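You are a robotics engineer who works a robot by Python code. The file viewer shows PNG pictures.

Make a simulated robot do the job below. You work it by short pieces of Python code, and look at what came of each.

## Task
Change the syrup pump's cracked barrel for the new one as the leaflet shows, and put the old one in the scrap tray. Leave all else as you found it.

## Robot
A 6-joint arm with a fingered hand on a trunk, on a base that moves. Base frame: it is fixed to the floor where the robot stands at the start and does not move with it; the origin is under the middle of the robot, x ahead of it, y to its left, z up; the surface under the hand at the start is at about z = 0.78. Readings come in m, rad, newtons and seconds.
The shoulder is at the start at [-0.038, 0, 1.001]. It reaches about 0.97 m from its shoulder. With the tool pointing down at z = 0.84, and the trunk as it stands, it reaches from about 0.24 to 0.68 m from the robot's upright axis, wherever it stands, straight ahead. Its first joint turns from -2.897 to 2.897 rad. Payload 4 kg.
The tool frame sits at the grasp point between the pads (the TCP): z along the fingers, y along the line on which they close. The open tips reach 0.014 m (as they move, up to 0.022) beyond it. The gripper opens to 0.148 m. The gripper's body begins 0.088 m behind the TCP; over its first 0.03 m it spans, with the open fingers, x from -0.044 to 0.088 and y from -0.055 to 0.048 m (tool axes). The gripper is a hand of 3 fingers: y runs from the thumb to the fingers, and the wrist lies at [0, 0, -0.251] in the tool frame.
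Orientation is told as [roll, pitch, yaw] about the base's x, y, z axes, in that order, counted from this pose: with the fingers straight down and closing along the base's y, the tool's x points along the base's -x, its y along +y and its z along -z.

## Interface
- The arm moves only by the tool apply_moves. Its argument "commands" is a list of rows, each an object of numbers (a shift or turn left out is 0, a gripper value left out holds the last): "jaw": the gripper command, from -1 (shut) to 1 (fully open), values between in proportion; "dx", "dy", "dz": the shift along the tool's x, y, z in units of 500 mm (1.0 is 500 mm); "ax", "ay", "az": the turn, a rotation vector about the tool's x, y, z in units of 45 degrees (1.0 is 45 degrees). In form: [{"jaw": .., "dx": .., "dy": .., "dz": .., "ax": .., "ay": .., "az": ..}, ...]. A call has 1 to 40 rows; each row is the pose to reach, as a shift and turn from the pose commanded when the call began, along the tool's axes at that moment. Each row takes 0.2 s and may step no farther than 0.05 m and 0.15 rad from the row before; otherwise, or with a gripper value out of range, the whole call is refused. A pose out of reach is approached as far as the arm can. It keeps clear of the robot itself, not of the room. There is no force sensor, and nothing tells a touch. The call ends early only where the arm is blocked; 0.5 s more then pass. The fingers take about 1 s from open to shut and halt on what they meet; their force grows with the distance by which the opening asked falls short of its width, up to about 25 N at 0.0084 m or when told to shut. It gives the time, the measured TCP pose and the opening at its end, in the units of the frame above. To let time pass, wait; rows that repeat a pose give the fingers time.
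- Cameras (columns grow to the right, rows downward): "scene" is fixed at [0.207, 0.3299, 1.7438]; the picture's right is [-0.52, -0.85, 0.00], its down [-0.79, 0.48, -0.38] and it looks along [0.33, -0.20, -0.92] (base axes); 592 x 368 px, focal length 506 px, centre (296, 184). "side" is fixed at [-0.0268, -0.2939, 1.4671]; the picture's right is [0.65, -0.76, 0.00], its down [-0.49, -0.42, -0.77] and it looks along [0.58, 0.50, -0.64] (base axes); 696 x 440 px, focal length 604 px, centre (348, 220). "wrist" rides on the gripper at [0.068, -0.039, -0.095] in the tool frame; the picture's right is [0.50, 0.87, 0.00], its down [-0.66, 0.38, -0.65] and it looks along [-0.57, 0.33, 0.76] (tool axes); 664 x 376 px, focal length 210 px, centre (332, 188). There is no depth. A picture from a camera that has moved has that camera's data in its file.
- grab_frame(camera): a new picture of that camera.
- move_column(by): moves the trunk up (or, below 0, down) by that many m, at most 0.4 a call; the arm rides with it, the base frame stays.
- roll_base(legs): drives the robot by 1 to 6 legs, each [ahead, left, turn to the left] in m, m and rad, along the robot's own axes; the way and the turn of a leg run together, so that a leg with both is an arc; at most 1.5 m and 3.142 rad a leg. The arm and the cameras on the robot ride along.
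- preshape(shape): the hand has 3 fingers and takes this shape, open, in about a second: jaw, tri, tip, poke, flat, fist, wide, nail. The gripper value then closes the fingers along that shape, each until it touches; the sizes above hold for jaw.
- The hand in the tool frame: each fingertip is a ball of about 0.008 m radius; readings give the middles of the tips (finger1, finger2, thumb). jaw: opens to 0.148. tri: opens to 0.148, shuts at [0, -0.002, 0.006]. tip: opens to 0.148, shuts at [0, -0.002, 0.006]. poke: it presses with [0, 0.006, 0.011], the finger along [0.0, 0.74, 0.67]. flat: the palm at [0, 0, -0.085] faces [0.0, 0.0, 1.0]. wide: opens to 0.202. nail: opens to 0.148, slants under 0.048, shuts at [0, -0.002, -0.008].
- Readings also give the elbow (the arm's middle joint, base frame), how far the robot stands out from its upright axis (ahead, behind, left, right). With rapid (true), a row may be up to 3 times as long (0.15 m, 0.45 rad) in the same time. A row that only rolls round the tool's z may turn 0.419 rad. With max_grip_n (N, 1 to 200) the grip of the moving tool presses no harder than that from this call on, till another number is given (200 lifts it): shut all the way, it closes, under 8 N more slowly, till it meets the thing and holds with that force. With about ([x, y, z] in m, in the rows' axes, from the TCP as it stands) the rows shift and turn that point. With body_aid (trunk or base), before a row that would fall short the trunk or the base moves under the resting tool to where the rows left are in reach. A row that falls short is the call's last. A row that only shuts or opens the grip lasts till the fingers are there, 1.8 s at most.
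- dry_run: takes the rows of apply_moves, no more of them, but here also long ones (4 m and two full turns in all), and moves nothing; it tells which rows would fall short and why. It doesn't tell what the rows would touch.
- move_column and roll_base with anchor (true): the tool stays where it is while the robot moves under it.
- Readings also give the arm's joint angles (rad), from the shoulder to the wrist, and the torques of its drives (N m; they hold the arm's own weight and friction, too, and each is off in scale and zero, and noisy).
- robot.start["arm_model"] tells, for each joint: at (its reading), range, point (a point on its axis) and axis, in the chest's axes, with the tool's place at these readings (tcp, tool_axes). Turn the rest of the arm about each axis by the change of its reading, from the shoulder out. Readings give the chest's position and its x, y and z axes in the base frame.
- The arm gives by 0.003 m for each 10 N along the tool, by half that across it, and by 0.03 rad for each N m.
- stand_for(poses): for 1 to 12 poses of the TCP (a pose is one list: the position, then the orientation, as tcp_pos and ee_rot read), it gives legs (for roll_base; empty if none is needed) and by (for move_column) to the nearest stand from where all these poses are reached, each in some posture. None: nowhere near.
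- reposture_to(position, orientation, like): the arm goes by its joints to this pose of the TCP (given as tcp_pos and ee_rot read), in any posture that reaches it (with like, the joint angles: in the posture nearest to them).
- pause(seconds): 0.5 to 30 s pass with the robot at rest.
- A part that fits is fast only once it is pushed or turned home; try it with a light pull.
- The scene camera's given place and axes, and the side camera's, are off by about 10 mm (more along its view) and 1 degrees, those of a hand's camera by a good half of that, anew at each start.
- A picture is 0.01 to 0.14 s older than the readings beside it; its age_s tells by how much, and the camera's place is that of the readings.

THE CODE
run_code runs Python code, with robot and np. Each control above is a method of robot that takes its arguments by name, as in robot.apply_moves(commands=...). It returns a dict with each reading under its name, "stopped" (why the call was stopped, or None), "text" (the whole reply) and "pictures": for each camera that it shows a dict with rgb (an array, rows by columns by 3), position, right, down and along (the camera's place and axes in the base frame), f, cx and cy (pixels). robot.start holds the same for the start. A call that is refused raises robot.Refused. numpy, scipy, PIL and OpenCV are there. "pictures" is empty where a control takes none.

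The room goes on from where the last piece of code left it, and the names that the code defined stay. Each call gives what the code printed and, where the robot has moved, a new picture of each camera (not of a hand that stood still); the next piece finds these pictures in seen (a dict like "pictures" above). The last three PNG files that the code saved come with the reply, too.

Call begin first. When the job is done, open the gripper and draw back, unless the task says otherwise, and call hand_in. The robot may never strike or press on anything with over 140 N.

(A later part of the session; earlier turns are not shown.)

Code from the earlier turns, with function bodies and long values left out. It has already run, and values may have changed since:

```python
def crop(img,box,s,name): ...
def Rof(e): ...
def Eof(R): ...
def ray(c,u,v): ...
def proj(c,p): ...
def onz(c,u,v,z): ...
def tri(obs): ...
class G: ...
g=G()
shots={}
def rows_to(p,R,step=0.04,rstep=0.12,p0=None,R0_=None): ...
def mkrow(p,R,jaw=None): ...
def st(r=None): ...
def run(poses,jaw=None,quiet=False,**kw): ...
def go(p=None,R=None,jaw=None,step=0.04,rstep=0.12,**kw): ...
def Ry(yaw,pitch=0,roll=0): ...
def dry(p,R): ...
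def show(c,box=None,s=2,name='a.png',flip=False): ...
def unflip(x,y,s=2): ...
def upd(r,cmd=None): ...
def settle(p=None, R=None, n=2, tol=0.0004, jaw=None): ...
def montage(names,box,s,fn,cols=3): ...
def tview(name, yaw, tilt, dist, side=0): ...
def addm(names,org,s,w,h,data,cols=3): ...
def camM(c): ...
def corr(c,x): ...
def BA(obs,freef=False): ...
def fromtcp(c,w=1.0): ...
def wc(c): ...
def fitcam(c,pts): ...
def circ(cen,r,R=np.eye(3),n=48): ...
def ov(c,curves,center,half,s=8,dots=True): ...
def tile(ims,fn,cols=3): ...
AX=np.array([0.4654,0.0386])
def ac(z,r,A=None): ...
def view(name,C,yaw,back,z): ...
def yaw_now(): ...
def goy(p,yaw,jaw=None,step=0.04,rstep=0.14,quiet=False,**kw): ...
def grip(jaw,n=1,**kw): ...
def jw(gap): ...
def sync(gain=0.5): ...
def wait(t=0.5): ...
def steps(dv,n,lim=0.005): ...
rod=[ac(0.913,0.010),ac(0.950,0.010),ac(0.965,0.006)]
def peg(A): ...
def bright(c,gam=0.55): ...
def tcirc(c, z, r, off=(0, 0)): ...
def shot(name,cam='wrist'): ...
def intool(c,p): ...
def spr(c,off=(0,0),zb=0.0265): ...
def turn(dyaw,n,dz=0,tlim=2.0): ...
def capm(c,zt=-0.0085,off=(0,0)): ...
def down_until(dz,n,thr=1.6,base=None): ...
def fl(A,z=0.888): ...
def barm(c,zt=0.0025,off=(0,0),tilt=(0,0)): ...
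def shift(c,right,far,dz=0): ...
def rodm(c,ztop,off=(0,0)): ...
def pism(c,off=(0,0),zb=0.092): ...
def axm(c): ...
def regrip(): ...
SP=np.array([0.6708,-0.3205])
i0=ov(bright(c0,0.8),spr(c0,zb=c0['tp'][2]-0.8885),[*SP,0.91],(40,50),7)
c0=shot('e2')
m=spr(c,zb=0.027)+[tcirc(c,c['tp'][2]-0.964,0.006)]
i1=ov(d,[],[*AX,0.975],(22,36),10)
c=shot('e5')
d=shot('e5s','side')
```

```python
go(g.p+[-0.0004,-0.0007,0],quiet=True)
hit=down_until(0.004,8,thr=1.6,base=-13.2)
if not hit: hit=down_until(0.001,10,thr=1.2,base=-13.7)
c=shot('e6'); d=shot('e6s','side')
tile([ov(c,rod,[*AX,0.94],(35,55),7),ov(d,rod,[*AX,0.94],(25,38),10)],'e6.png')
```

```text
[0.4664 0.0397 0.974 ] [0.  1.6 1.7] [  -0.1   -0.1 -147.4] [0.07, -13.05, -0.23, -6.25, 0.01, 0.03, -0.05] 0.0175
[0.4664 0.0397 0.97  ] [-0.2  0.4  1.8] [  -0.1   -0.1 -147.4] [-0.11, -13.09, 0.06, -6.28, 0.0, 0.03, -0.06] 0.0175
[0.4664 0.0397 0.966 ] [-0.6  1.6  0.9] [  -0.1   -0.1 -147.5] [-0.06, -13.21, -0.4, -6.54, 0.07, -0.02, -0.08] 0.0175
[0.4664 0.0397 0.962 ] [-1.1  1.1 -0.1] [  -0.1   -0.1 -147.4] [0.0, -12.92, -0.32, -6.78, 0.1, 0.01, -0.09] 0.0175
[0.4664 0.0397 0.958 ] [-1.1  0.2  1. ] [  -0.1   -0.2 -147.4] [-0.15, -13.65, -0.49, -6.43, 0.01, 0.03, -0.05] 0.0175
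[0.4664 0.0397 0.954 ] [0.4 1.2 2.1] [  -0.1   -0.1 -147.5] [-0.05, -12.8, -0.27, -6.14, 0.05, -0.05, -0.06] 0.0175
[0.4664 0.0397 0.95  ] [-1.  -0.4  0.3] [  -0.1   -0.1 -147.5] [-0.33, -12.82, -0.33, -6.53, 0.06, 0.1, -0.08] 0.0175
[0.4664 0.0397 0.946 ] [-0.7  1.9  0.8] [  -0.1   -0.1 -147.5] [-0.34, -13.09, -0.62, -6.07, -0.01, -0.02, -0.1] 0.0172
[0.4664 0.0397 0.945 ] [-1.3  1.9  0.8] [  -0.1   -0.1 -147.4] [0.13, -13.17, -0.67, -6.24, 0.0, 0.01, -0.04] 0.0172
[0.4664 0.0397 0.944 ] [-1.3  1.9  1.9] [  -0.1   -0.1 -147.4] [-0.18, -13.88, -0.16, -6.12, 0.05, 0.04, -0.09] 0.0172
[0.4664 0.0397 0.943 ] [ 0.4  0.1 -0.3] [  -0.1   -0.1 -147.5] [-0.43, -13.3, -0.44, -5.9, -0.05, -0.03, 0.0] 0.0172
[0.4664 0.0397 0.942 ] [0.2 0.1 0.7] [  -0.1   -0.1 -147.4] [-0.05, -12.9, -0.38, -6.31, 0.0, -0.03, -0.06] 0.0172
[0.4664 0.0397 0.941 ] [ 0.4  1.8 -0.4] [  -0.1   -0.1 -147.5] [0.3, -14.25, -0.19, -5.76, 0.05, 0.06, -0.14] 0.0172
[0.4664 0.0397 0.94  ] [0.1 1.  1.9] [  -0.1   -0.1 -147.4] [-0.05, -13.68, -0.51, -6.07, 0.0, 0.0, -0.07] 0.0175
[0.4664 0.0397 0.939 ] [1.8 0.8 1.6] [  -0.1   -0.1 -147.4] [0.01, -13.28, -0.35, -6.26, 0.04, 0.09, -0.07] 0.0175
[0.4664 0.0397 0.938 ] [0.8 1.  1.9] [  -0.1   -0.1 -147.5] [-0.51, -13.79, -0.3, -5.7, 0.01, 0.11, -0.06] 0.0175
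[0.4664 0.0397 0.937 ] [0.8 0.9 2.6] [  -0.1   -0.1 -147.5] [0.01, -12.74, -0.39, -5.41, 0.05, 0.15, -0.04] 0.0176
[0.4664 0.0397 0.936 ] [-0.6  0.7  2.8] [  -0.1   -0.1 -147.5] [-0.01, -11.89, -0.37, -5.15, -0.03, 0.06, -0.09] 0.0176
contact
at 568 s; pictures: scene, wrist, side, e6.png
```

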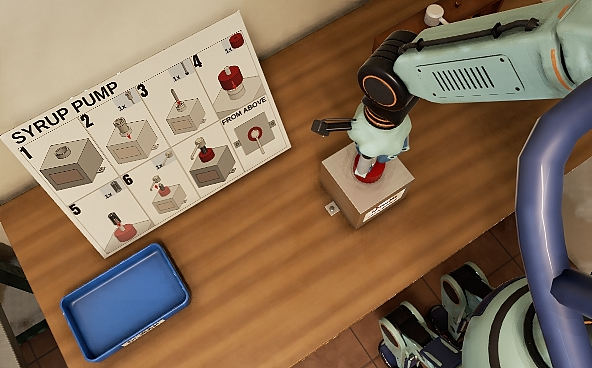

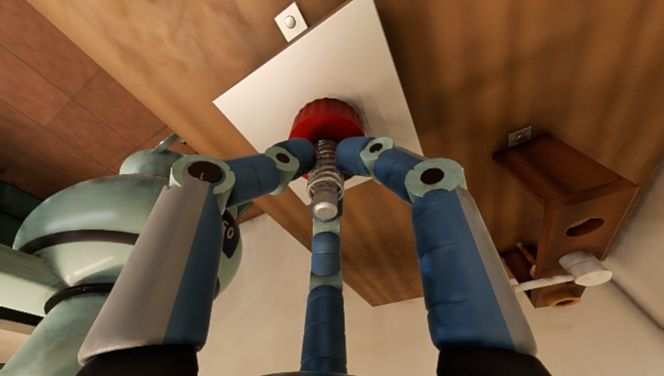

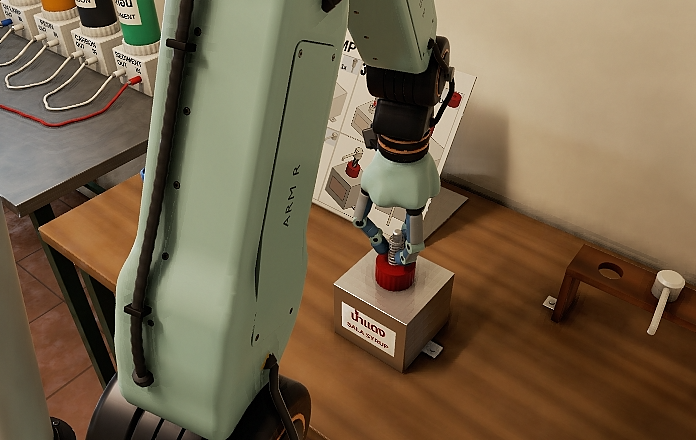

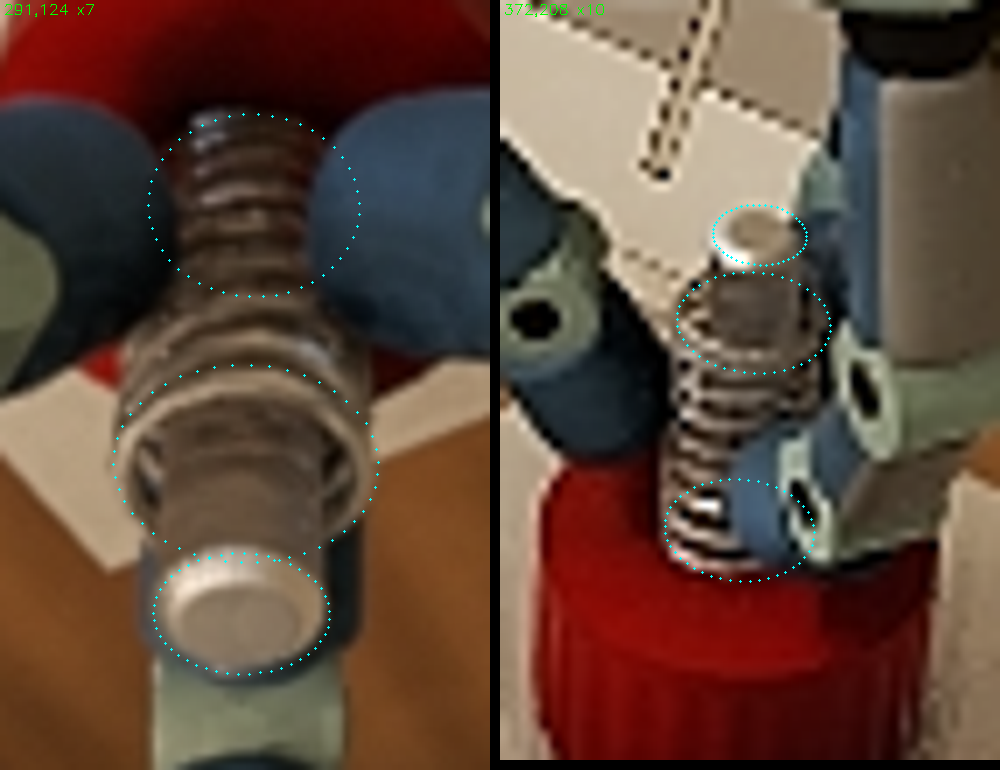

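```python
go(g.p+[0,0,0.0012],quiet=True); grip(jw(0.028),2); grip(jw(0.055),2)
go(g.p+[0,0,0.05],step=0.015); c0=shot('e7'); d0=shot('e7s','side')
HD=np.array([0.6684,-0.2543])
go([g.p[0],g.p[1],1.02]); go([*HD,1.02]); go([*HD,0.95]); wait(); sync(0.5)
c=shot('f0'); d=shot('f0s','side'); print(c['tp'])
# original spout elbow
o=[(wc(shots['t3']),232+47/2.5,50+(651-500)/2.5),(wc(shots['t0']),232+207/2.5,50+369/2.5),(wc(shots['t1']),232+(563-500)/2.5,50+203/2.5),(wc(shots['p3']),232+35/2.5,50+(836-575)/2.5),(wc(shots['p5']),232+(1210-1000)/2.5,50+(1000-575)/2.5)]
el,e_=tri(o); print(el,e_,np.degrees(np.arctan2(*(el[:2]-AX)[::-1]))%360,np.linalg.norm(el[:2]-AX))
def headm(A,zb,ang):
    u=np.array([np.cos(np.radians(ang)),np.sin(np.radians(ang)),0])
    return [ac(zb,0.0168,A),ac(zb+0.027,0.0168,A),ac(zb+0.030,0.013,A),np.array([np.r_[A,zb+el[2]-0.9525]+u*t for t in np.linspace(0.017,np.linalg.norm(el[:2]-AX),20)])]
tile([ov(c0,rod,[*AX,0.94],(35,55),6),ov(bright(c,0.8),headm(HD,0.888,182.6),[*(HD-[0.03,0]),0.905],(85,55),6)],'f0.png')
```

```text
jaw -0.622 gap 0.0277 tips [[0.0199, 0.0111, 0.0058], [-0.0189, 0.0096, 0.0049], [-0.0001, -0.0208, 0.0064]] None
jaw -0.257 gap 0.0556 tips [[0.0303, 0.0172, 0.0057], [-0.0289, 0.0177, 0.0062], [0.0006, -0.0344, 0.006]] None
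t 572.4 tcp [0.4657 0.0406 0.9878] rot [  -0.1   -0.1 -147.4] gap 0.0556 q [-0.298, 0.044, 0.0, 2.087, -0.063, 0.853, 1.342] stop None
t 573.1 tcp [0.4643 0.0379 1.0186] rot [  -0.1   -0.1 -147.4] gap 0.0556 q [-0.298, -0.01, 0.0, 2.053, -0.059, 0.941, 1.333] stop None
t 575.3 tcp [ 0.6672 -0.2525  1.0212] rot [  -0.3   -0.1 -147.4] gap 0.0557 q [0.332, 0.543, 0.0, 1.178, 0.058, 1.269, 0.661] stop None
t 576.2 tcp [ 0.6671 -0.2503  0.951 ] rot [  -0.1   -0.2 -147.4] gap 0.0557 q [0.319, 0.602, 0.0, 1.279, 0.058, 1.108, 0.663] stop None
   meas [ 0.6671 -0.2502  0.9514] [  -0.06   -0.06 -147.36] meas-model mm [-1.3  4.1  1.4] tq [1.31, -23.78, -0.22, -7.31, 0.01, 0.09, -0.08]
[ 0.6663 -0.2508  0.9522]
[0.3763 0.0351 0.9734] [array([-0.5, -0.4]), array([ 0.2, -0. ]), array([-0.3, -0.3]), array([ 1.5, -0.5]), array([0.4, 0.8])] 182.2292138540111 0.08915286285154712
at 577 s; pictures: scene, wrist, side
```

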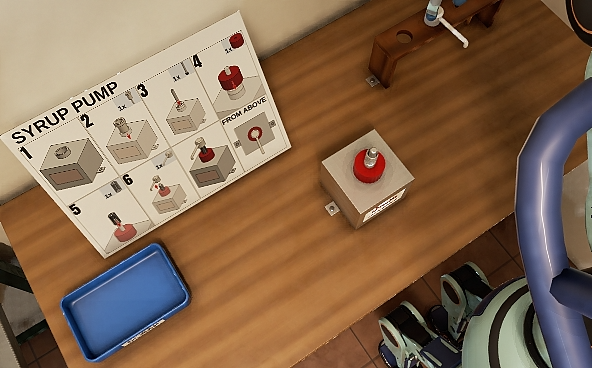

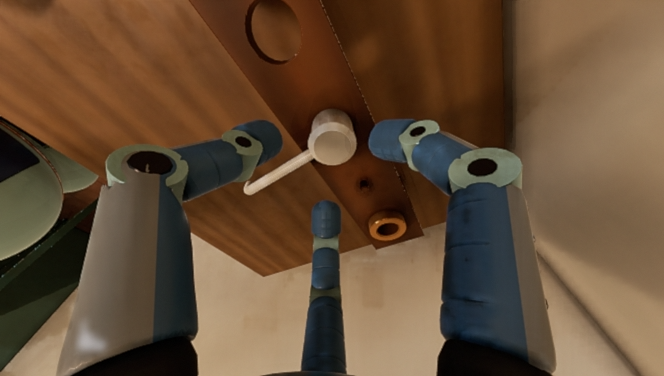

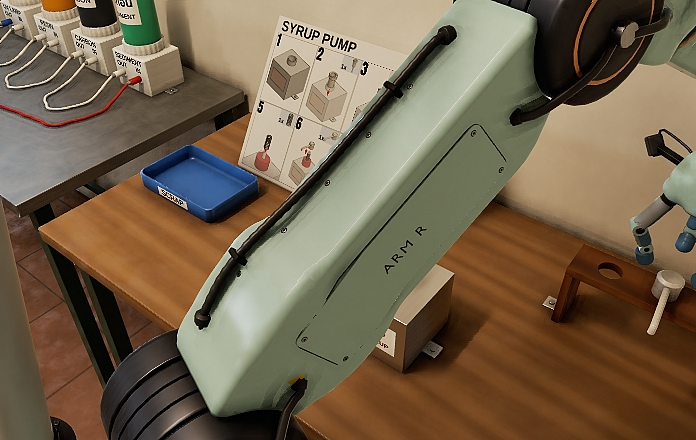

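```python
tile([ov(bright(c,0.8),headm(HD,0.888,182.6),[*(HD-[0.03,0]),0.905],(85,55),7)],'f0.png')
tile([ov(c0,rod,[*AX,0.94],(35,55),6),ov(d0,rod,[*AX,0.94],(25,33),10)],'e7.png')
```

```text
at 577 s; pictures: f0.png, e7.png
```

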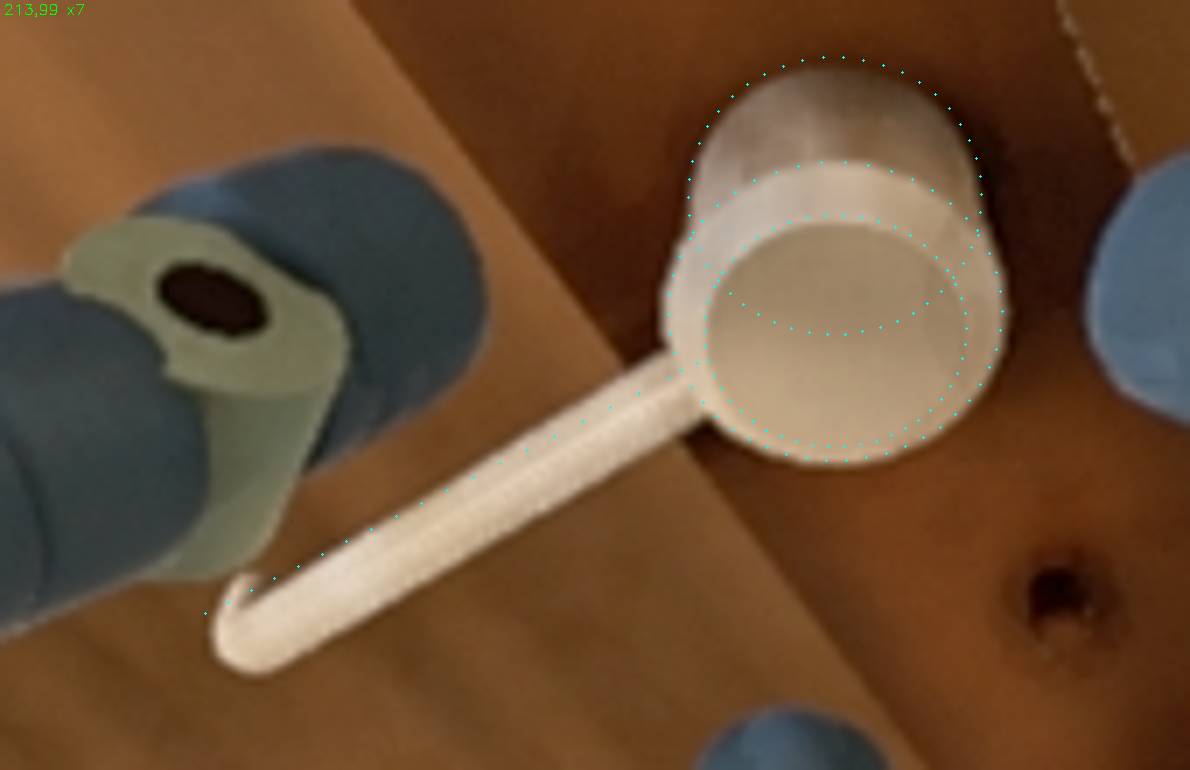

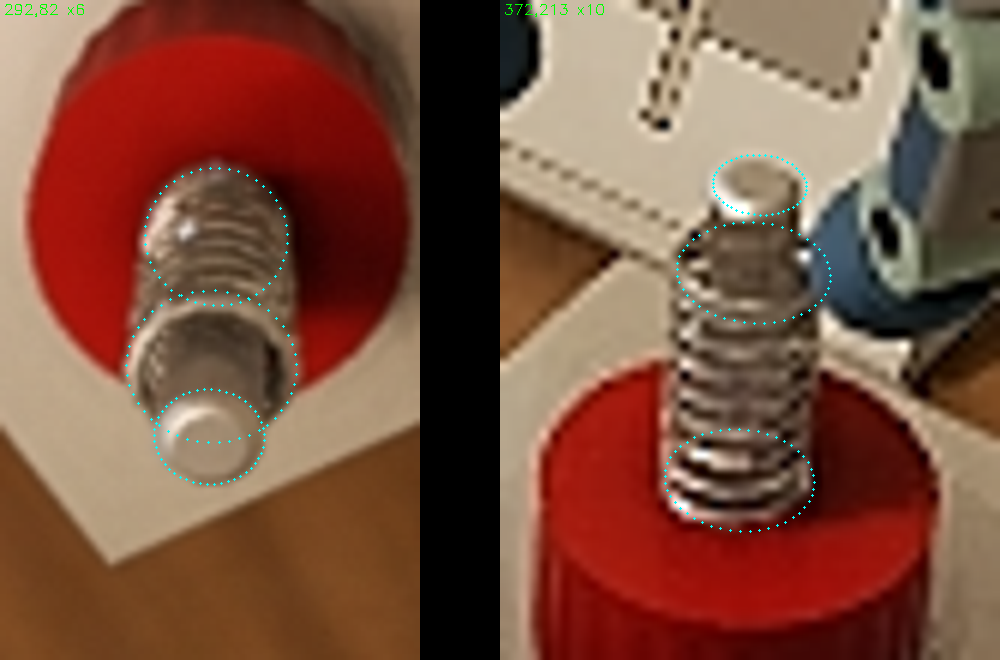

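```python
go([HD[0]+0.0003,HD[1]-0.0008,0.9075],step=0.01); wait()
c0=shot('f1'); print(c0['tp'])
dxy=HD-c0['tp'][:2]
if np.linalg.norm(dxy)>0.001: go(g.p+np.r_[dxy*0.8,0]); wait()
grip(jw(0.04),2); grip(-1,2,max_grip_n=25); wait()
c1=shot('f2')
go(g.p+[0,0,0.025],step=0.005)
go([g.p[0],g.p[1],1.04],step=0.03); goy([*AX,1.04],-151.4,step=0.025); wait(); sync(0.5)
go([*AX,1.03]); wait()
c=shot('f3'); d=shot('f3s','side'); e=shot('f3c','scene'); print(c['tp'])
def hm(c,zt=-0.011,ang=182.6):
    u=np.array([np.cos(np.radians(ang)),np.sin(np.radians(ang)),0])
    return [tcirc(c,zt,0.013),tcirc(c,zt+0.003,0.0168),tcirc(c,zt+0.030,0.0162),np.array([c['tp']+[0,0,-zt-0.009]+u*t for t in np.linspace(0.017,0.089,20)]),tcirc(c,c['tp'][2]-0.964,0.006)]
tile([ov(c,hm(c),c['tp']+[-0.025,0,-0.015],(85,70),6),ov(d,hm(c),c['tp']+[-0.02,0,-0.035],(38,50),8)],'f3.png')
```

```text
t 578.0 tcp [ 0.669  -0.2557  0.9086] rot [  -0.1   -0.1 -147.3] gap 0.0557 q [0.323, 0.66, 0.0, 1.3, 0.061, 1.026, 0.654] stop None
   meas [ 0.6689 -0.2555  0.9085] [  -0.06   -0.06 -147.31] meas-model mm [ 0.2 -0.4  1. ] tq [1.47, -24.05, -0.24, -7.4, 0.0, 0.06, -0.07]
[ 0.6687 -0.2553  0.9088]
t 578.8 tcp [ 0.6689 -0.2555  0.9086] rot [  -0.1   -0.1 -147.3] gap 0.0557 q [0.323, 0.66, 0.0, 1.302, 0.061, 1.025, 0.654] stop None
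   meas [ 0.669  -0.2555  0.9086] [  -0.06   -0.06 -147.31] meas-model mm [ 0.5 -1.2  1.1] tq [1.35, -23.66, -0.28, -7.67, -0.01, 0.08, -0.08]
jaw -0.459 gap 0.04 tips [[0.0231, 0.0139, 0.0046], [-0.0231, 0.0126, 0.0048], [0.0005, -0.0272, 0.0067]] None
jaw -1 gap 0.0288 tips [[0.018, 0.0114, 0.0051], [-0.018, 0.0096, 0.0052], [-0.0007, -0.0197, 0.0046]] None
   meas [ 0.6676 -0.254   0.9065] [  -0.06   -0.06 -147.31] meas-model mm [-0.9  0.3 -1. ] tq [1.81, -24.02, -0.43, -7.76, -0.04, -0.14, -0.06]
t 583.6 tcp [ 0.6689 -0.2563  0.9342] rot [  -0.1   -0.1 -147.4] gap 0.0282 q [0.323, 0.634, 0.0, 1.274, 0.059, 1.079, 0.658] stop None
t 584.9 tcp [ 0.6681 -0.253   1.0405] rot [  -0.1    0.  -147.4] gap 0.0282 q [0.332, 0.534, 0.0, 1.136, 0.056, 1.316, 0.663] stop None
t 588.3 tcp [0.4672 0.0362 1.0394] rot [   0.3    0.1 -151.4] gap 0.0281 q [-0.3, -0.031, 0.0, 2.018, -0.065, 0.997, 1.405] stop None
   meas [0.4672 0.036  1.0395] [   0.23    0.06 -151.38] meas-model mm [ 1.8 -2.6 -0.5] tq [0.18, -11.32, -0.33, -7.49, 0.08, 0.06, -0.11]
t 589.3 tcp [0.4661 0.0387 1.0289] rot [   0.2    0.  -151.4] gap 0.028 q [-0.302, -0.017, 0.0, 2.033, -0.065, 0.969, 1.408] stop None
   meas [0.466  0.0387 1.0291] [   0.23    0.06 -151.38] meas-model mm [ 0.6  0.1 -0.9] tq [-0.2, -11.68, -0.31, -7.27, 0.07, 0.04, -0.08]
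[0.4658 0.0384 1.0288]
at 590 s; pictures: scene, wrist, side
```

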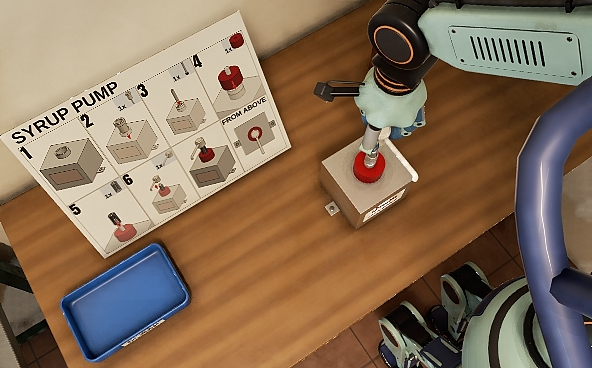

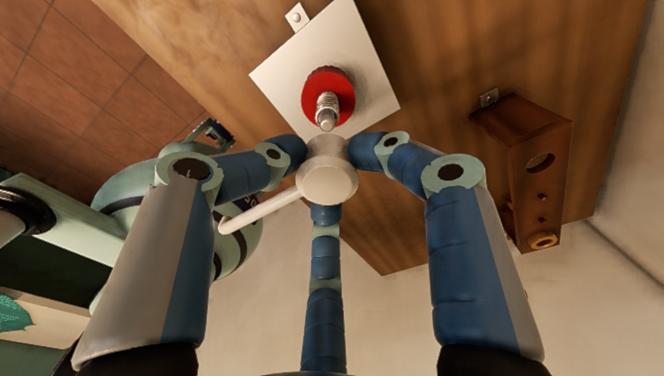

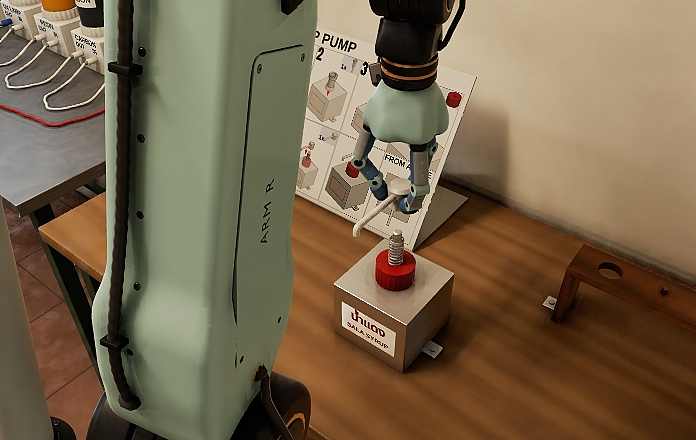

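```python
tile([ov(c,hm(c),c['tp']+[-0.025,0,-0.015],(85,70),7)],'f3.png'); tile([ov(d,hm(c),c['tp']+[-0.02,0,-0.035],(38,50),9)],'f3s.png')
```

```text
at 590 s; pictures: f3.png, f3s.png
```

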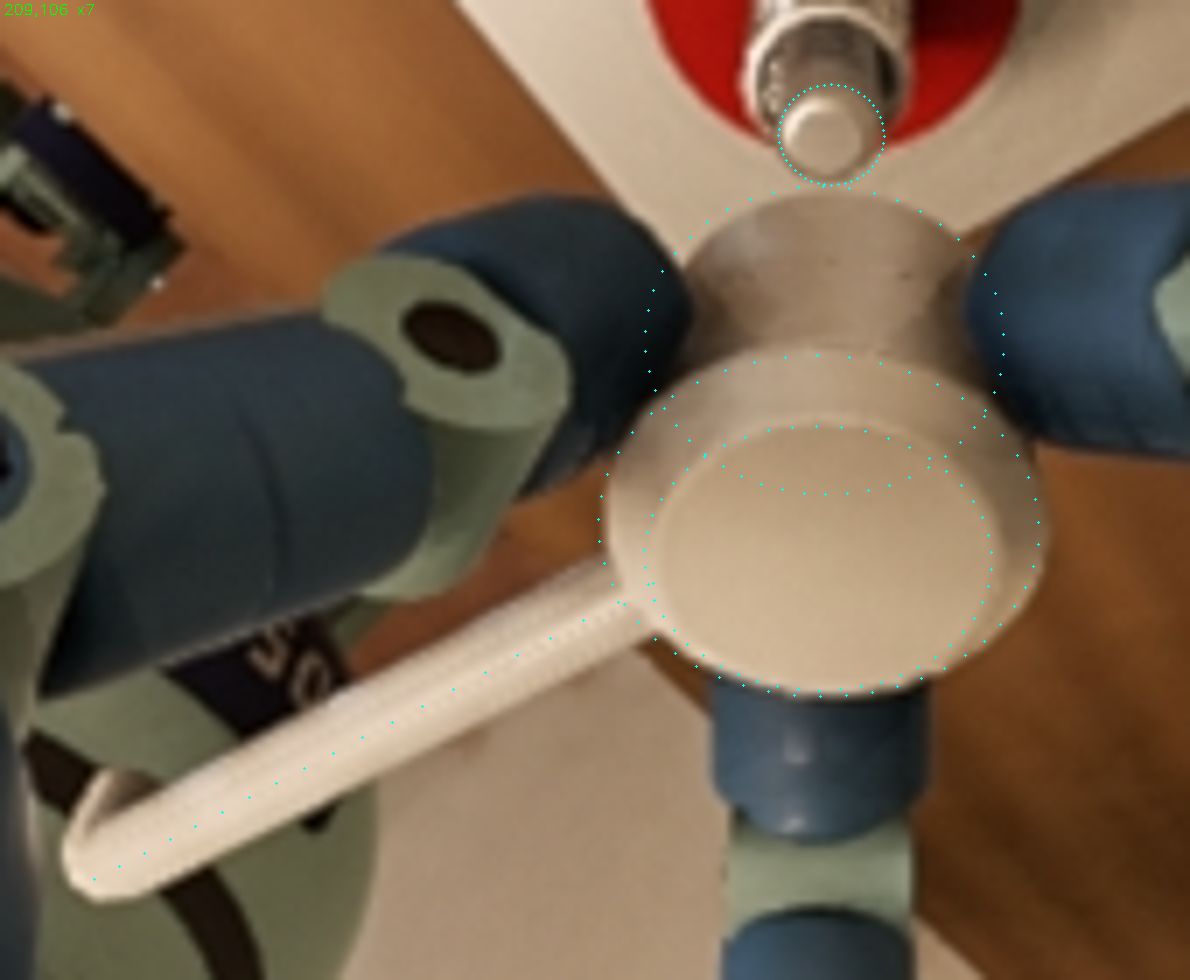

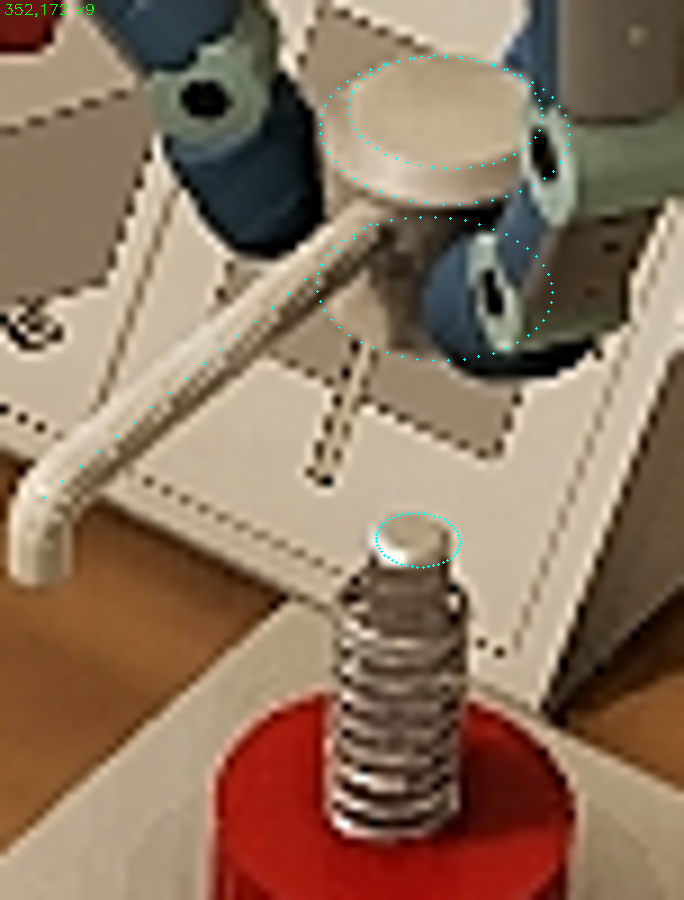

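```python
shift(c,-1.0,0,-0.02)
go(g.p+[0,0,-0.018],step=0.006); wait()
c=shot('f4'); d=shot('f4s','side'); print(c['tp'])
m=hm(c)[:3]+[tcirc(c,c['tp'][2]-0.913,0.0265),tcirc(c,c['tp'][2]-0.950,0.010)]
tile([ov(c,m,c['tp']+[0,0,-0.035],(40,65),7),ov(d,m,[*AX,0.965],(25,45),10)],'f4.png')
```

```text
meas [0.4657 0.0377 1.0092] [   0.23    0.06 -151.38] meas-model mm [ 1.2 -1.4 -0.8] tq [0.01, -12.21, -0.54, -7.29, 0.0, 0.07, -0.08]
t 592.0 tcp [0.4645 0.0385 0.992 ] rot [   0.    -0.1 -151.5] gap 0.0277 q [-0.298, 0.031, 0.0, 2.089, -0.068, 0.864, 1.414] stop None
   meas [0.4645 0.0385 0.9918] [   0.11   -0.06 -151.49] meas-model mm [-0.  -0.6 -0.2] tq [-0.16, -12.57, -0.43, -6.84, 0.03, 0.02, -0.07]
[0.4644 0.0388 0.9918]
at 592 s; pictures: scene, wrist, side, f4.png
```

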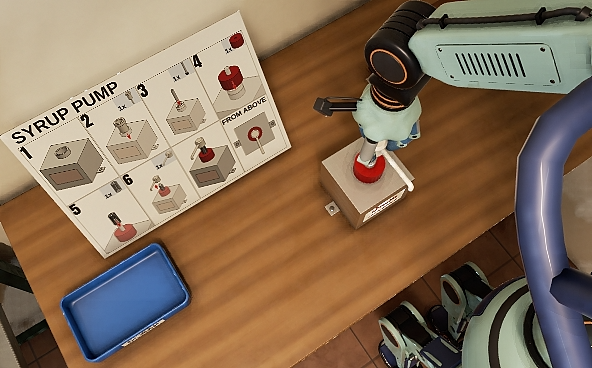

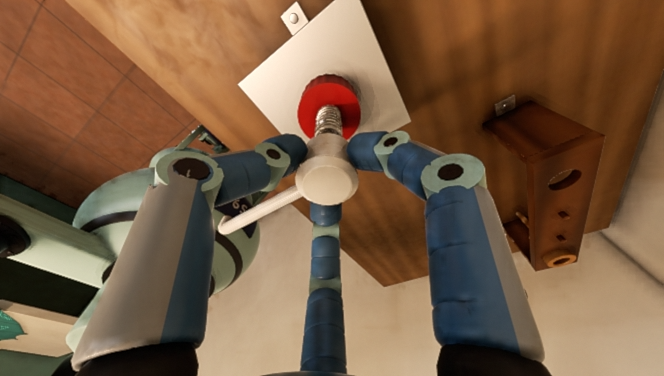

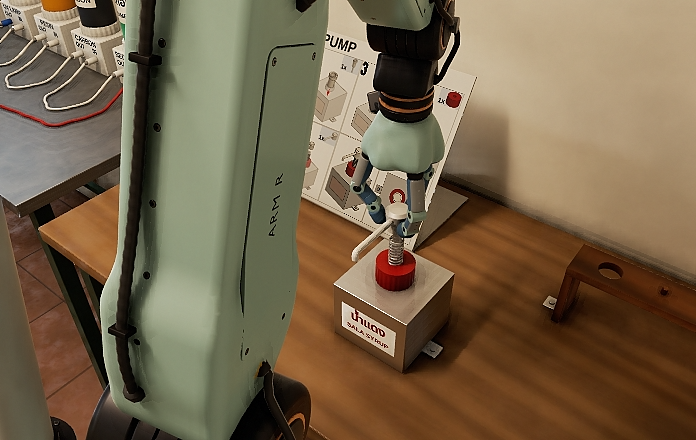

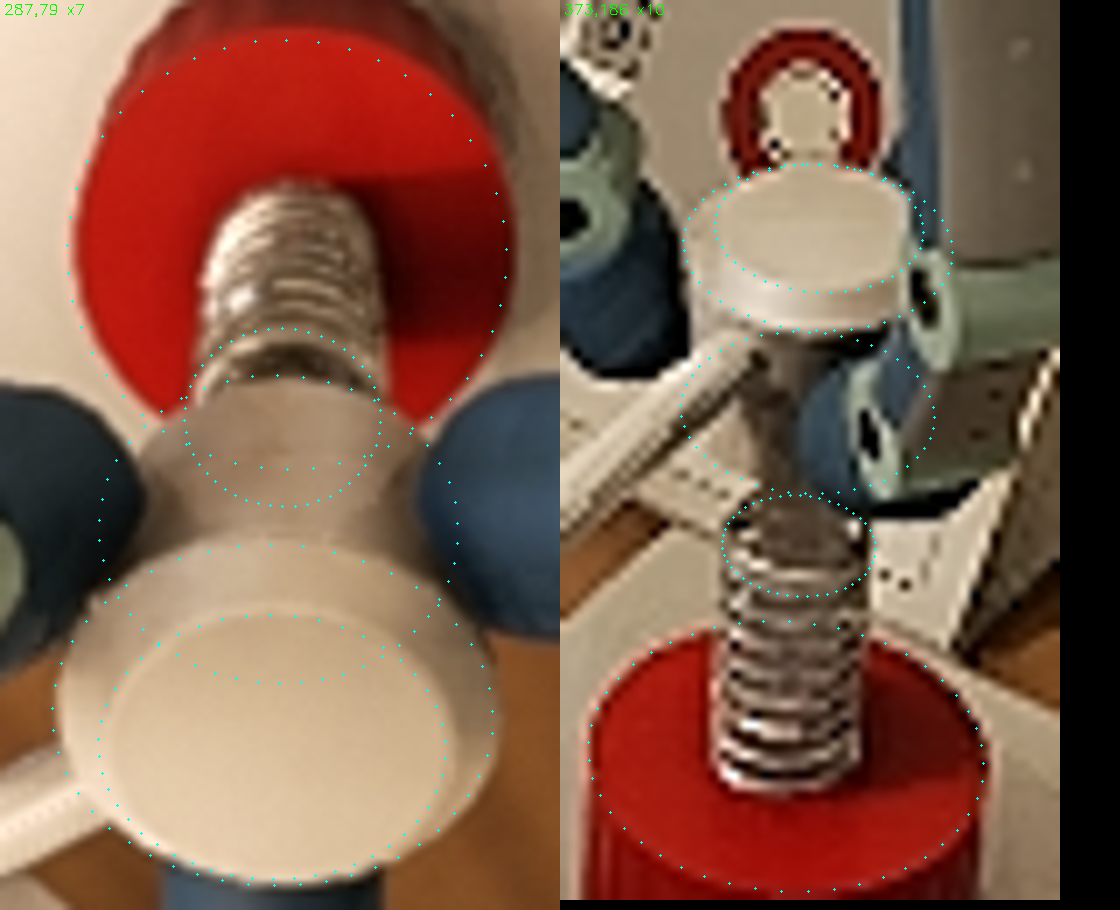

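```python
go(g.p+[0.0003,-0.0001,-0.003],quiet=True)
hit=down_until(0.001,22,thr=3.0,base=-12.9)
c=shot('f5'); d=shot('f5s','side'); print(c['tp'])
pumpm=[ac(0.913,0.0265),ac(0.9523,0.0162),ac(0.9793,0.0168),ac(0.9823,0.013)]
tile([ov(c,pumpm,c['tp']+[0,0,-0.025],(40,65),7),ov(d,pumpm,[*AX,0.955],(25,45),10)],'f5.png')
```

```text
[0.4648 0.039  0.988 ] [ 0.5 -0.5  0.9] [   0.     0.1 -151.5] [-0.56, -12.51, -0.33, -7.34, -0.03, 0.16, -0.06] 0.0281
[0.4648 0.039  0.987 ] [-0.3  0.2  0. ] [   0.1    0.1 -151.5] [-0.13, -12.51, -0.43, -6.59, 0.07, 0.09, -0.08] 0.0273
[0.4648 0.039  0.986 ] [ 0.9 -0.  -0.5] [   0.1    0.1 -151.5] [0.02, -12.75, -0.25, -6.63, 0.04, 0.09, -0.09] 0.0273
[0.4648 0.039  0.985 ] [ 1.2  0.3 -0.5] [   0.1    0.1 -151.5] [-0.2, -12.78, -0.31, -6.72, 0.03, 0.08, -0.08] 0.0283
[0.4648 0.039  0.984 ] [1.2 0.3 0.6] [   0.1    0.1 -151.5] [-0.35, -12.61, -0.4, -6.8, 0.03, -0.01, -0.05] 0.0283
[0.4648 0.039  0.983 ] [ 0.9 -0.5 -0.5] [   0.1    0.1 -151.5] [-0.23, -12.61, -0.26, -6.85, 0.06, 0.02, -0.1] 0.0283
[0.4648 0.039  0.982 ] [ 0.5 -0.5  0.6] [   0.1   -0.1 -151.5] [0.05, -12.36, -0.4, -6.53, 0.0, 0.03, -0.11] 0.0283
[0.4648 0.039  0.981 ] [-0.4  0.4  1.3] [   0.1    0.1 -151.5] [-0.05, -12.2, -0.03, -6.32, 0.0, 0.07, -0.07] 0.0282
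[0.4648 0.039  0.98  ] [-0.4  0.4  2.3] [   0.1    0.1 -151.5] [-0.09, -11.75, -0.43, -6.02, 0.01, 0.07, -0.07] 0.0282
[0.4648 0.039  0.979 ] [-0.5  2.   2.2] [   0.1    0.1 -151.5] [-0.26, -11.79, -0.37, -5.81, 0.0, -0.01, -0.08] 0.0282
[0.4648 0.039  0.978 ] [ 0.9 -0.1  2.8] [   0.1    0.1 -151.5] [-0.06, -11.73, -0.34, -5.82, 0.04, -0.08, -0.13] 0.0283
[0.4648 0.039  0.977 ] [1.  0.8 1.8] [   0.1    0.1 -151.5] [-0.2, -11.32, -0.4, -5.37, 0.07, 0.05, -0.11] 0.0285
[0.4648 0.039  0.976 ] [1.2 0.9 2.3] [   0.1   -0.1 -151.5] [0.06, -11.14, -0.15, -5.94, 0.01, -0.08, -0.06] 0.0289
[0.4648 0.039  0.975 ] [1.1 0.9 2.8] [   0.1    0.1 -151.5] [0.16, -10.98, -0.34, -5.37, 0.01, -0.06, -0.04] 0.0289
[0.4648 0.039  0.974 ] [2.4 1.3 2.4] [   0.1    0.1 -151.5] [-0.25, -10.6, -0.41, -5.47, -0.01, -0.05, -0.07] 0.0289
[0.4648 0.039  0.973 ] [0.4 1.5 3.3] [   0.1    0.1 -151.5] [0.08, -9.88, -0.19, -4.61, 0.05, -0.12, -0.06] 0.0288
contact
[0.4653 0.0393 0.9755]
at 604 s; pictures: scene, wrist, side, f5.png
```

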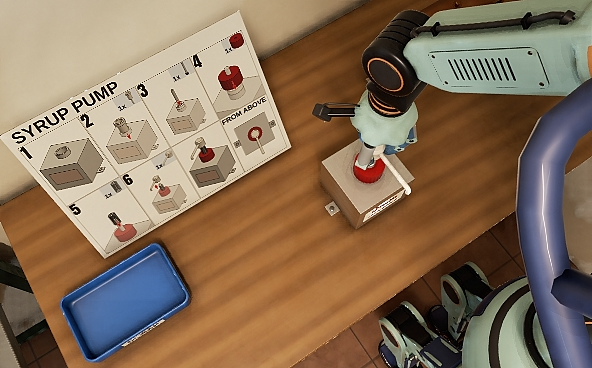

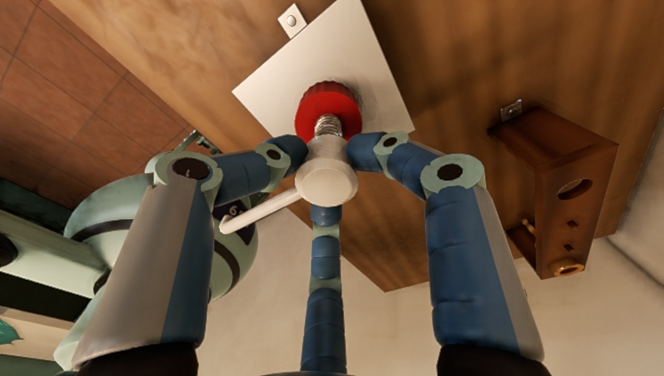

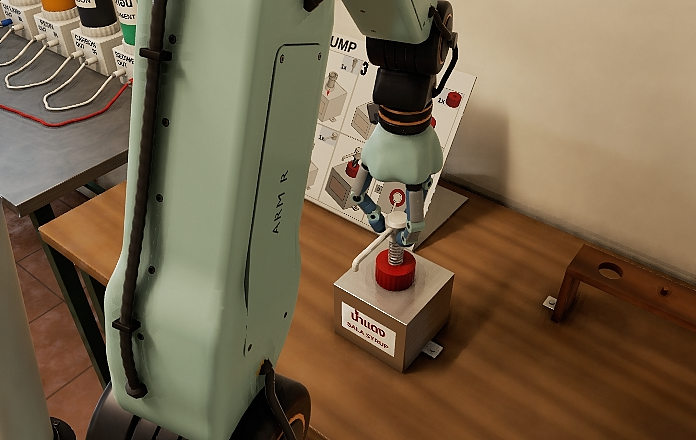

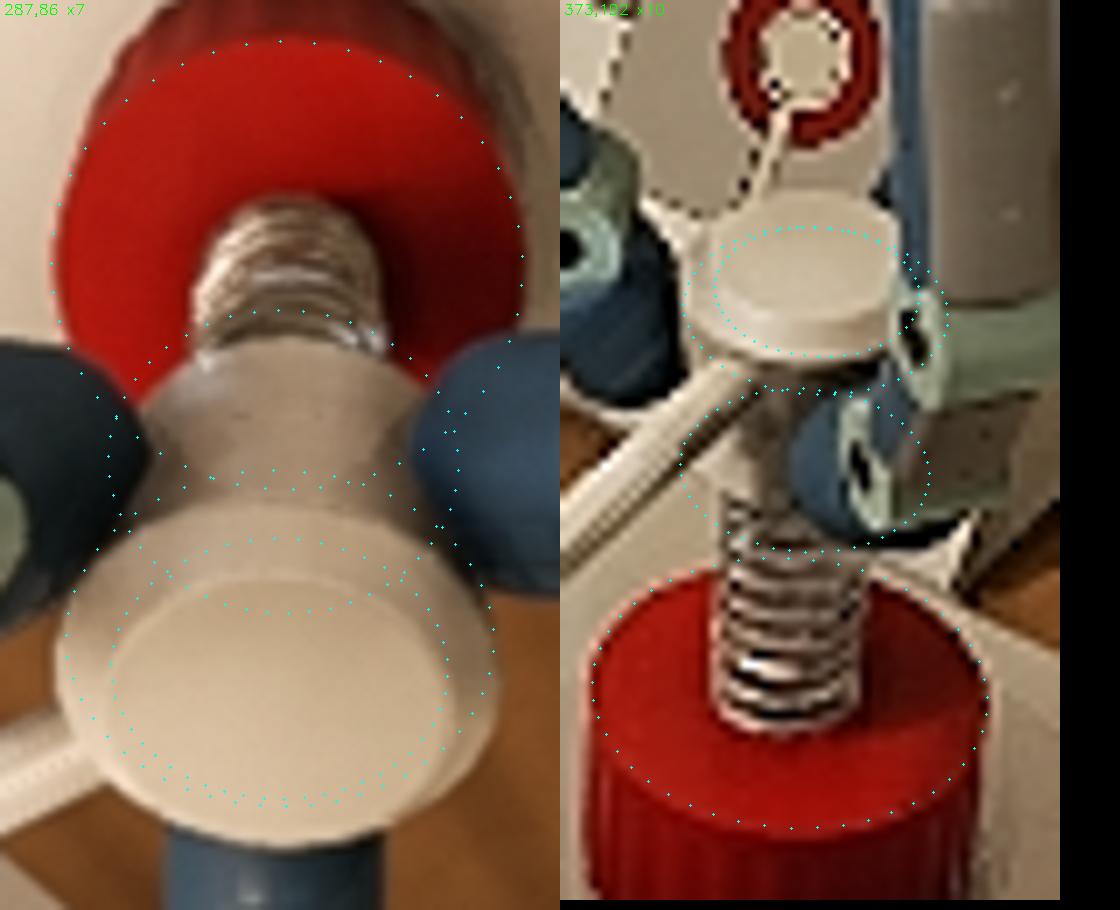

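```python
hit=down_until(0.001,12,thr=8.5,base=-12.9)
c=shot('f6'); d=shot('f6s','side'); print(c['tp'])
tile([ov(c,pumpm,c['tp']+[0,0,-0.025],(40,65),7),ov(d,pumpm,[*AX,0.955],(25,45),10)],'f6.png')
```

```text
[0.4648 0.039  0.972 ] [0.5 1.6 4.1] [   0.1    0.1 -151.5] [0.01, -9.75, -0.4, -4.41, 0.05, -0.12, -0.07] 0.0288
[0.4648 0.039  0.971 ] [0.4 1.1 3.9] [   0.2    0.1 -151.4] [-0.05, -8.69, -0.27, -4.11, 0.01, -0.26, -0.08] 0.029
[0.4648 0.039  0.97  ] [0.6 1.8 2.1] [   0.2   -0.1 -151.4] [-0.11, -8.98, -0.33, -4.32, 0.07, -0.18, -0.08] 0.0292
[0.4648 0.039  0.969 ] [1.  2.3 3.2] [   0.2   -0.1 -151.4] [-0.05, -8.9, -0.27, -4.36, 0.06, -0.25, -0.07] 0.0292
[0.4648 0.039  0.968 ] [1.  2.3 4. ] [   0.2   -0.1 -151.4] [-0.05, -9.32, -0.39, -4.25, 0.05, -0.19, -0.07] 0.0292
[0.4648 0.039  0.967 ] [0.2 1.2 4.9] [   0.2   -0.1 -151.4] [-0.26, -8.88, -0.61, -4.23, 0.14, -0.09, -0.09] 0.0292
[0.4648 0.039  0.966 ] [0.4 1.4 5.8] [   0.2   -0.1 -151.4] [0.27, -8.49, -0.49, -3.34, 0.19, -0.36, -0.14] 0.0292
[0.4648 0.039  0.965 ] [0.3 1.2 6.5] [   0.2    0.1 -151.4] [-0.26, -7.53, -0.39, -3.3, 0.13, -0.18, -0.06] 0.0293
[0.4648 0.039  0.964 ] [0.7 0.9 6.3] [   0.2    0.1 -151.4] [-0.64, -5.64, -0.28, -2.51, 0.09, -0.38, -0.02] 0.0293
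[0.4648 0.039  0.963 ] [0.6 0.8 7.1] [   0.2    0.1 -151.4] [-0.15, -5.59, -0.33, -1.52, 0.15, -0.46, -0.09] 0.0293
[0.4648 0.039  0.962 ] [1.  0.6 6.8] [   0.2    0.2 -151.4] [0.82, -4.41, -0.44, -1.72, -0.02, -0.45, -0.08] 0.0296
[0.4648 0.039  0.961 ] [1.  0.6 7.9] [   0.2    0.2 -151.4] [0.65, -4.67, -0.67, -1.61, -0.08, -0.51, -0.06] 0.0296
[0.4656 0.0389 0.9691]
at 612 s; pictures: scene, wrist, side, f6.png
```

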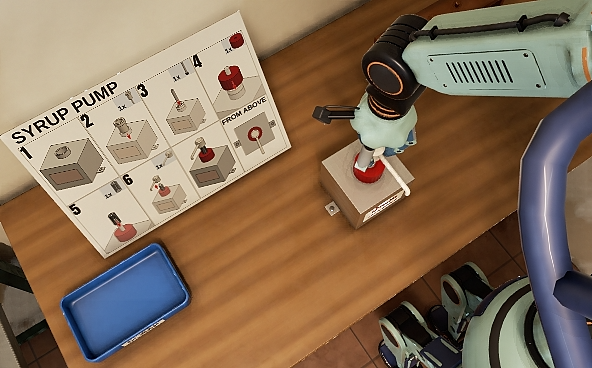

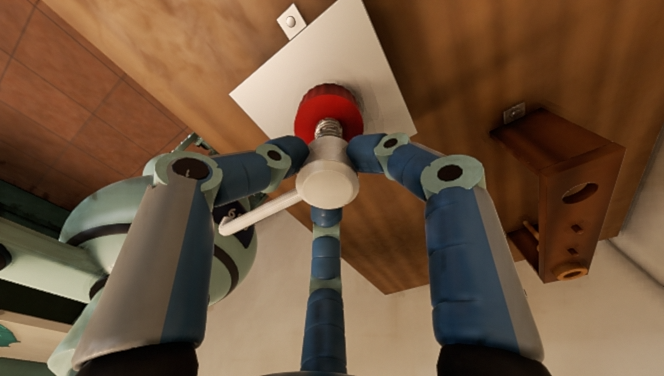

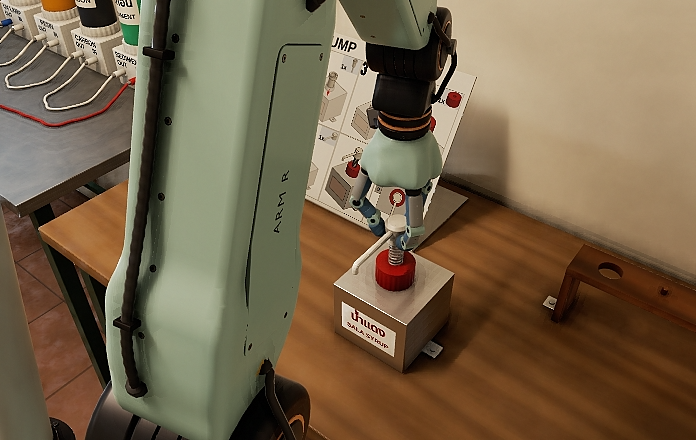

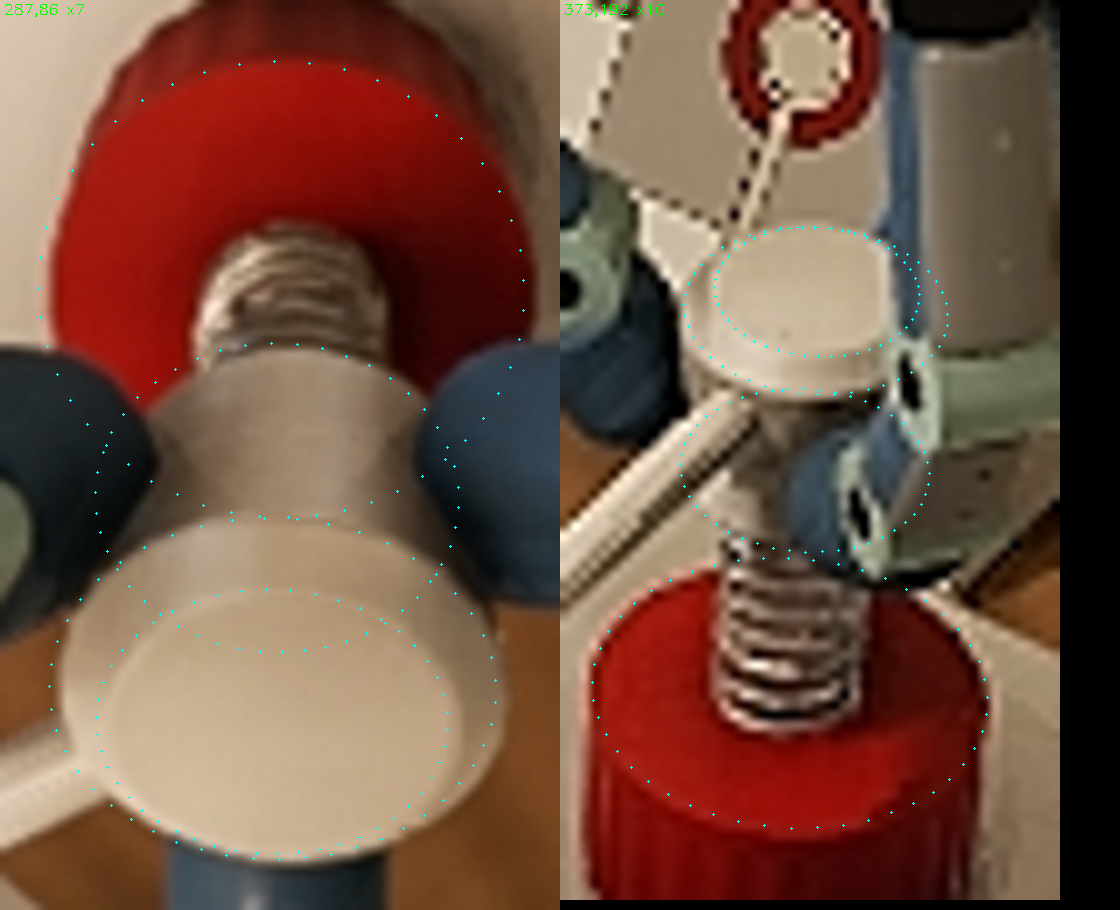

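```python
go(g.p+[0.0004,0,0.010],step=0.003); wait()
go(g.p+[0,0,0.030],step=0.004); wait()
c=shot('f7'); d=shot('f7s','side'); print(c['tp'])
for i in range(8):
    go(g.p+[0,0,0.001],quiet=True); r=g.last; print(g.p.round(4),((r['tcp_pos']-g.p)*1000).round(1),r['joint torques'])
    if r['joint torques'][1]<-13.7: break
d2=shot('f8s','side')
tile([ov(d,[],[*AX,0.965],(25,45),9),ov(d2,[],[*AX,0.965],(25,45),9)],'f7.png')
```

```text
t 613.2 tcp [0.4655 0.0399 0.9725] rot [   0.1   -0.1 -151.3] gap 0.0293 q [-0.295, 0.07, 0.0, 2.112, -0.07, 0.803, 1.412] stop None
   meas [0.4655 0.0399 0.9728] [   0.06   -0.11 -151.43] meas-model mm [0.3 0.9 1.8] tq [0.4, -12.03, -0.52, -6.02, -0.11, -0.09, -0.08]
t 615.7 tcp [0.4658 0.0391 1.0002] rot [   0.1   -0.1 -151.4] gap 0.0282 q [-0.3, 0.021, 0.0, 2.073, -0.066, 0.89, 1.41] stop None
   meas [0.4658 0.039  1.0002] [   0.06   -0.11 -151.43] meas-model mm [ 0.6 -0.  -0.8] tq [0.05, -12.51, -0.45, -7.16, -0.02, -0.03, -0.04]
[0.4659 0.0389 1.0006]
[0.4652 0.039  1.002 ] [ 0.7 -1.7 -0.3] [-0.21, -12.43, -0.51, -7.53, -0.04, 0.02, -0.1]
[0.4652 0.039  1.003 ] [ 0.8 -1.   0.4] [-0.08, -12.8, -0.45, -7.42, 0.0, 0.06, -0.07]
[0.4652 0.039  1.004 ] [ 0.8 -1.  -0.6] [-0.11, -12.52, -0.42, -7.34, 0.0, -0.03, -0.08]
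[0.4652 0.039  1.005 ] [0.8 0.6 2.8] [-0.39, -12.58, -0.54, -7.77, -0.01, -0.01, -0.06]
[0.4652 0.039  1.006 ] [1.8 1.1 1.5] [-0.06, -12.93, -0.13, -7.77, 0.04, 0.02, -0.07]
[0.4652 0.039  1.007 ] [ 2.2  0.8 -1.4] [-0.09, -12.92, -0.33, -7.61, 0.01, 0.01, -0.1]
[0.4652 0.039  1.008 ] [1.9 1.6 0.3] [0.35, -11.92, -0.25, -7.69, 0.01, -0.05, -0.12]
[0.4652 0.039  1.009 ] [ 1.8  1.5 -0.5] [-0.18, -13.4, -0.24, -7.91, -0.06, -0.2, -0.07]
at 620 s; pictures: scene, wrist, side, f7.png
```

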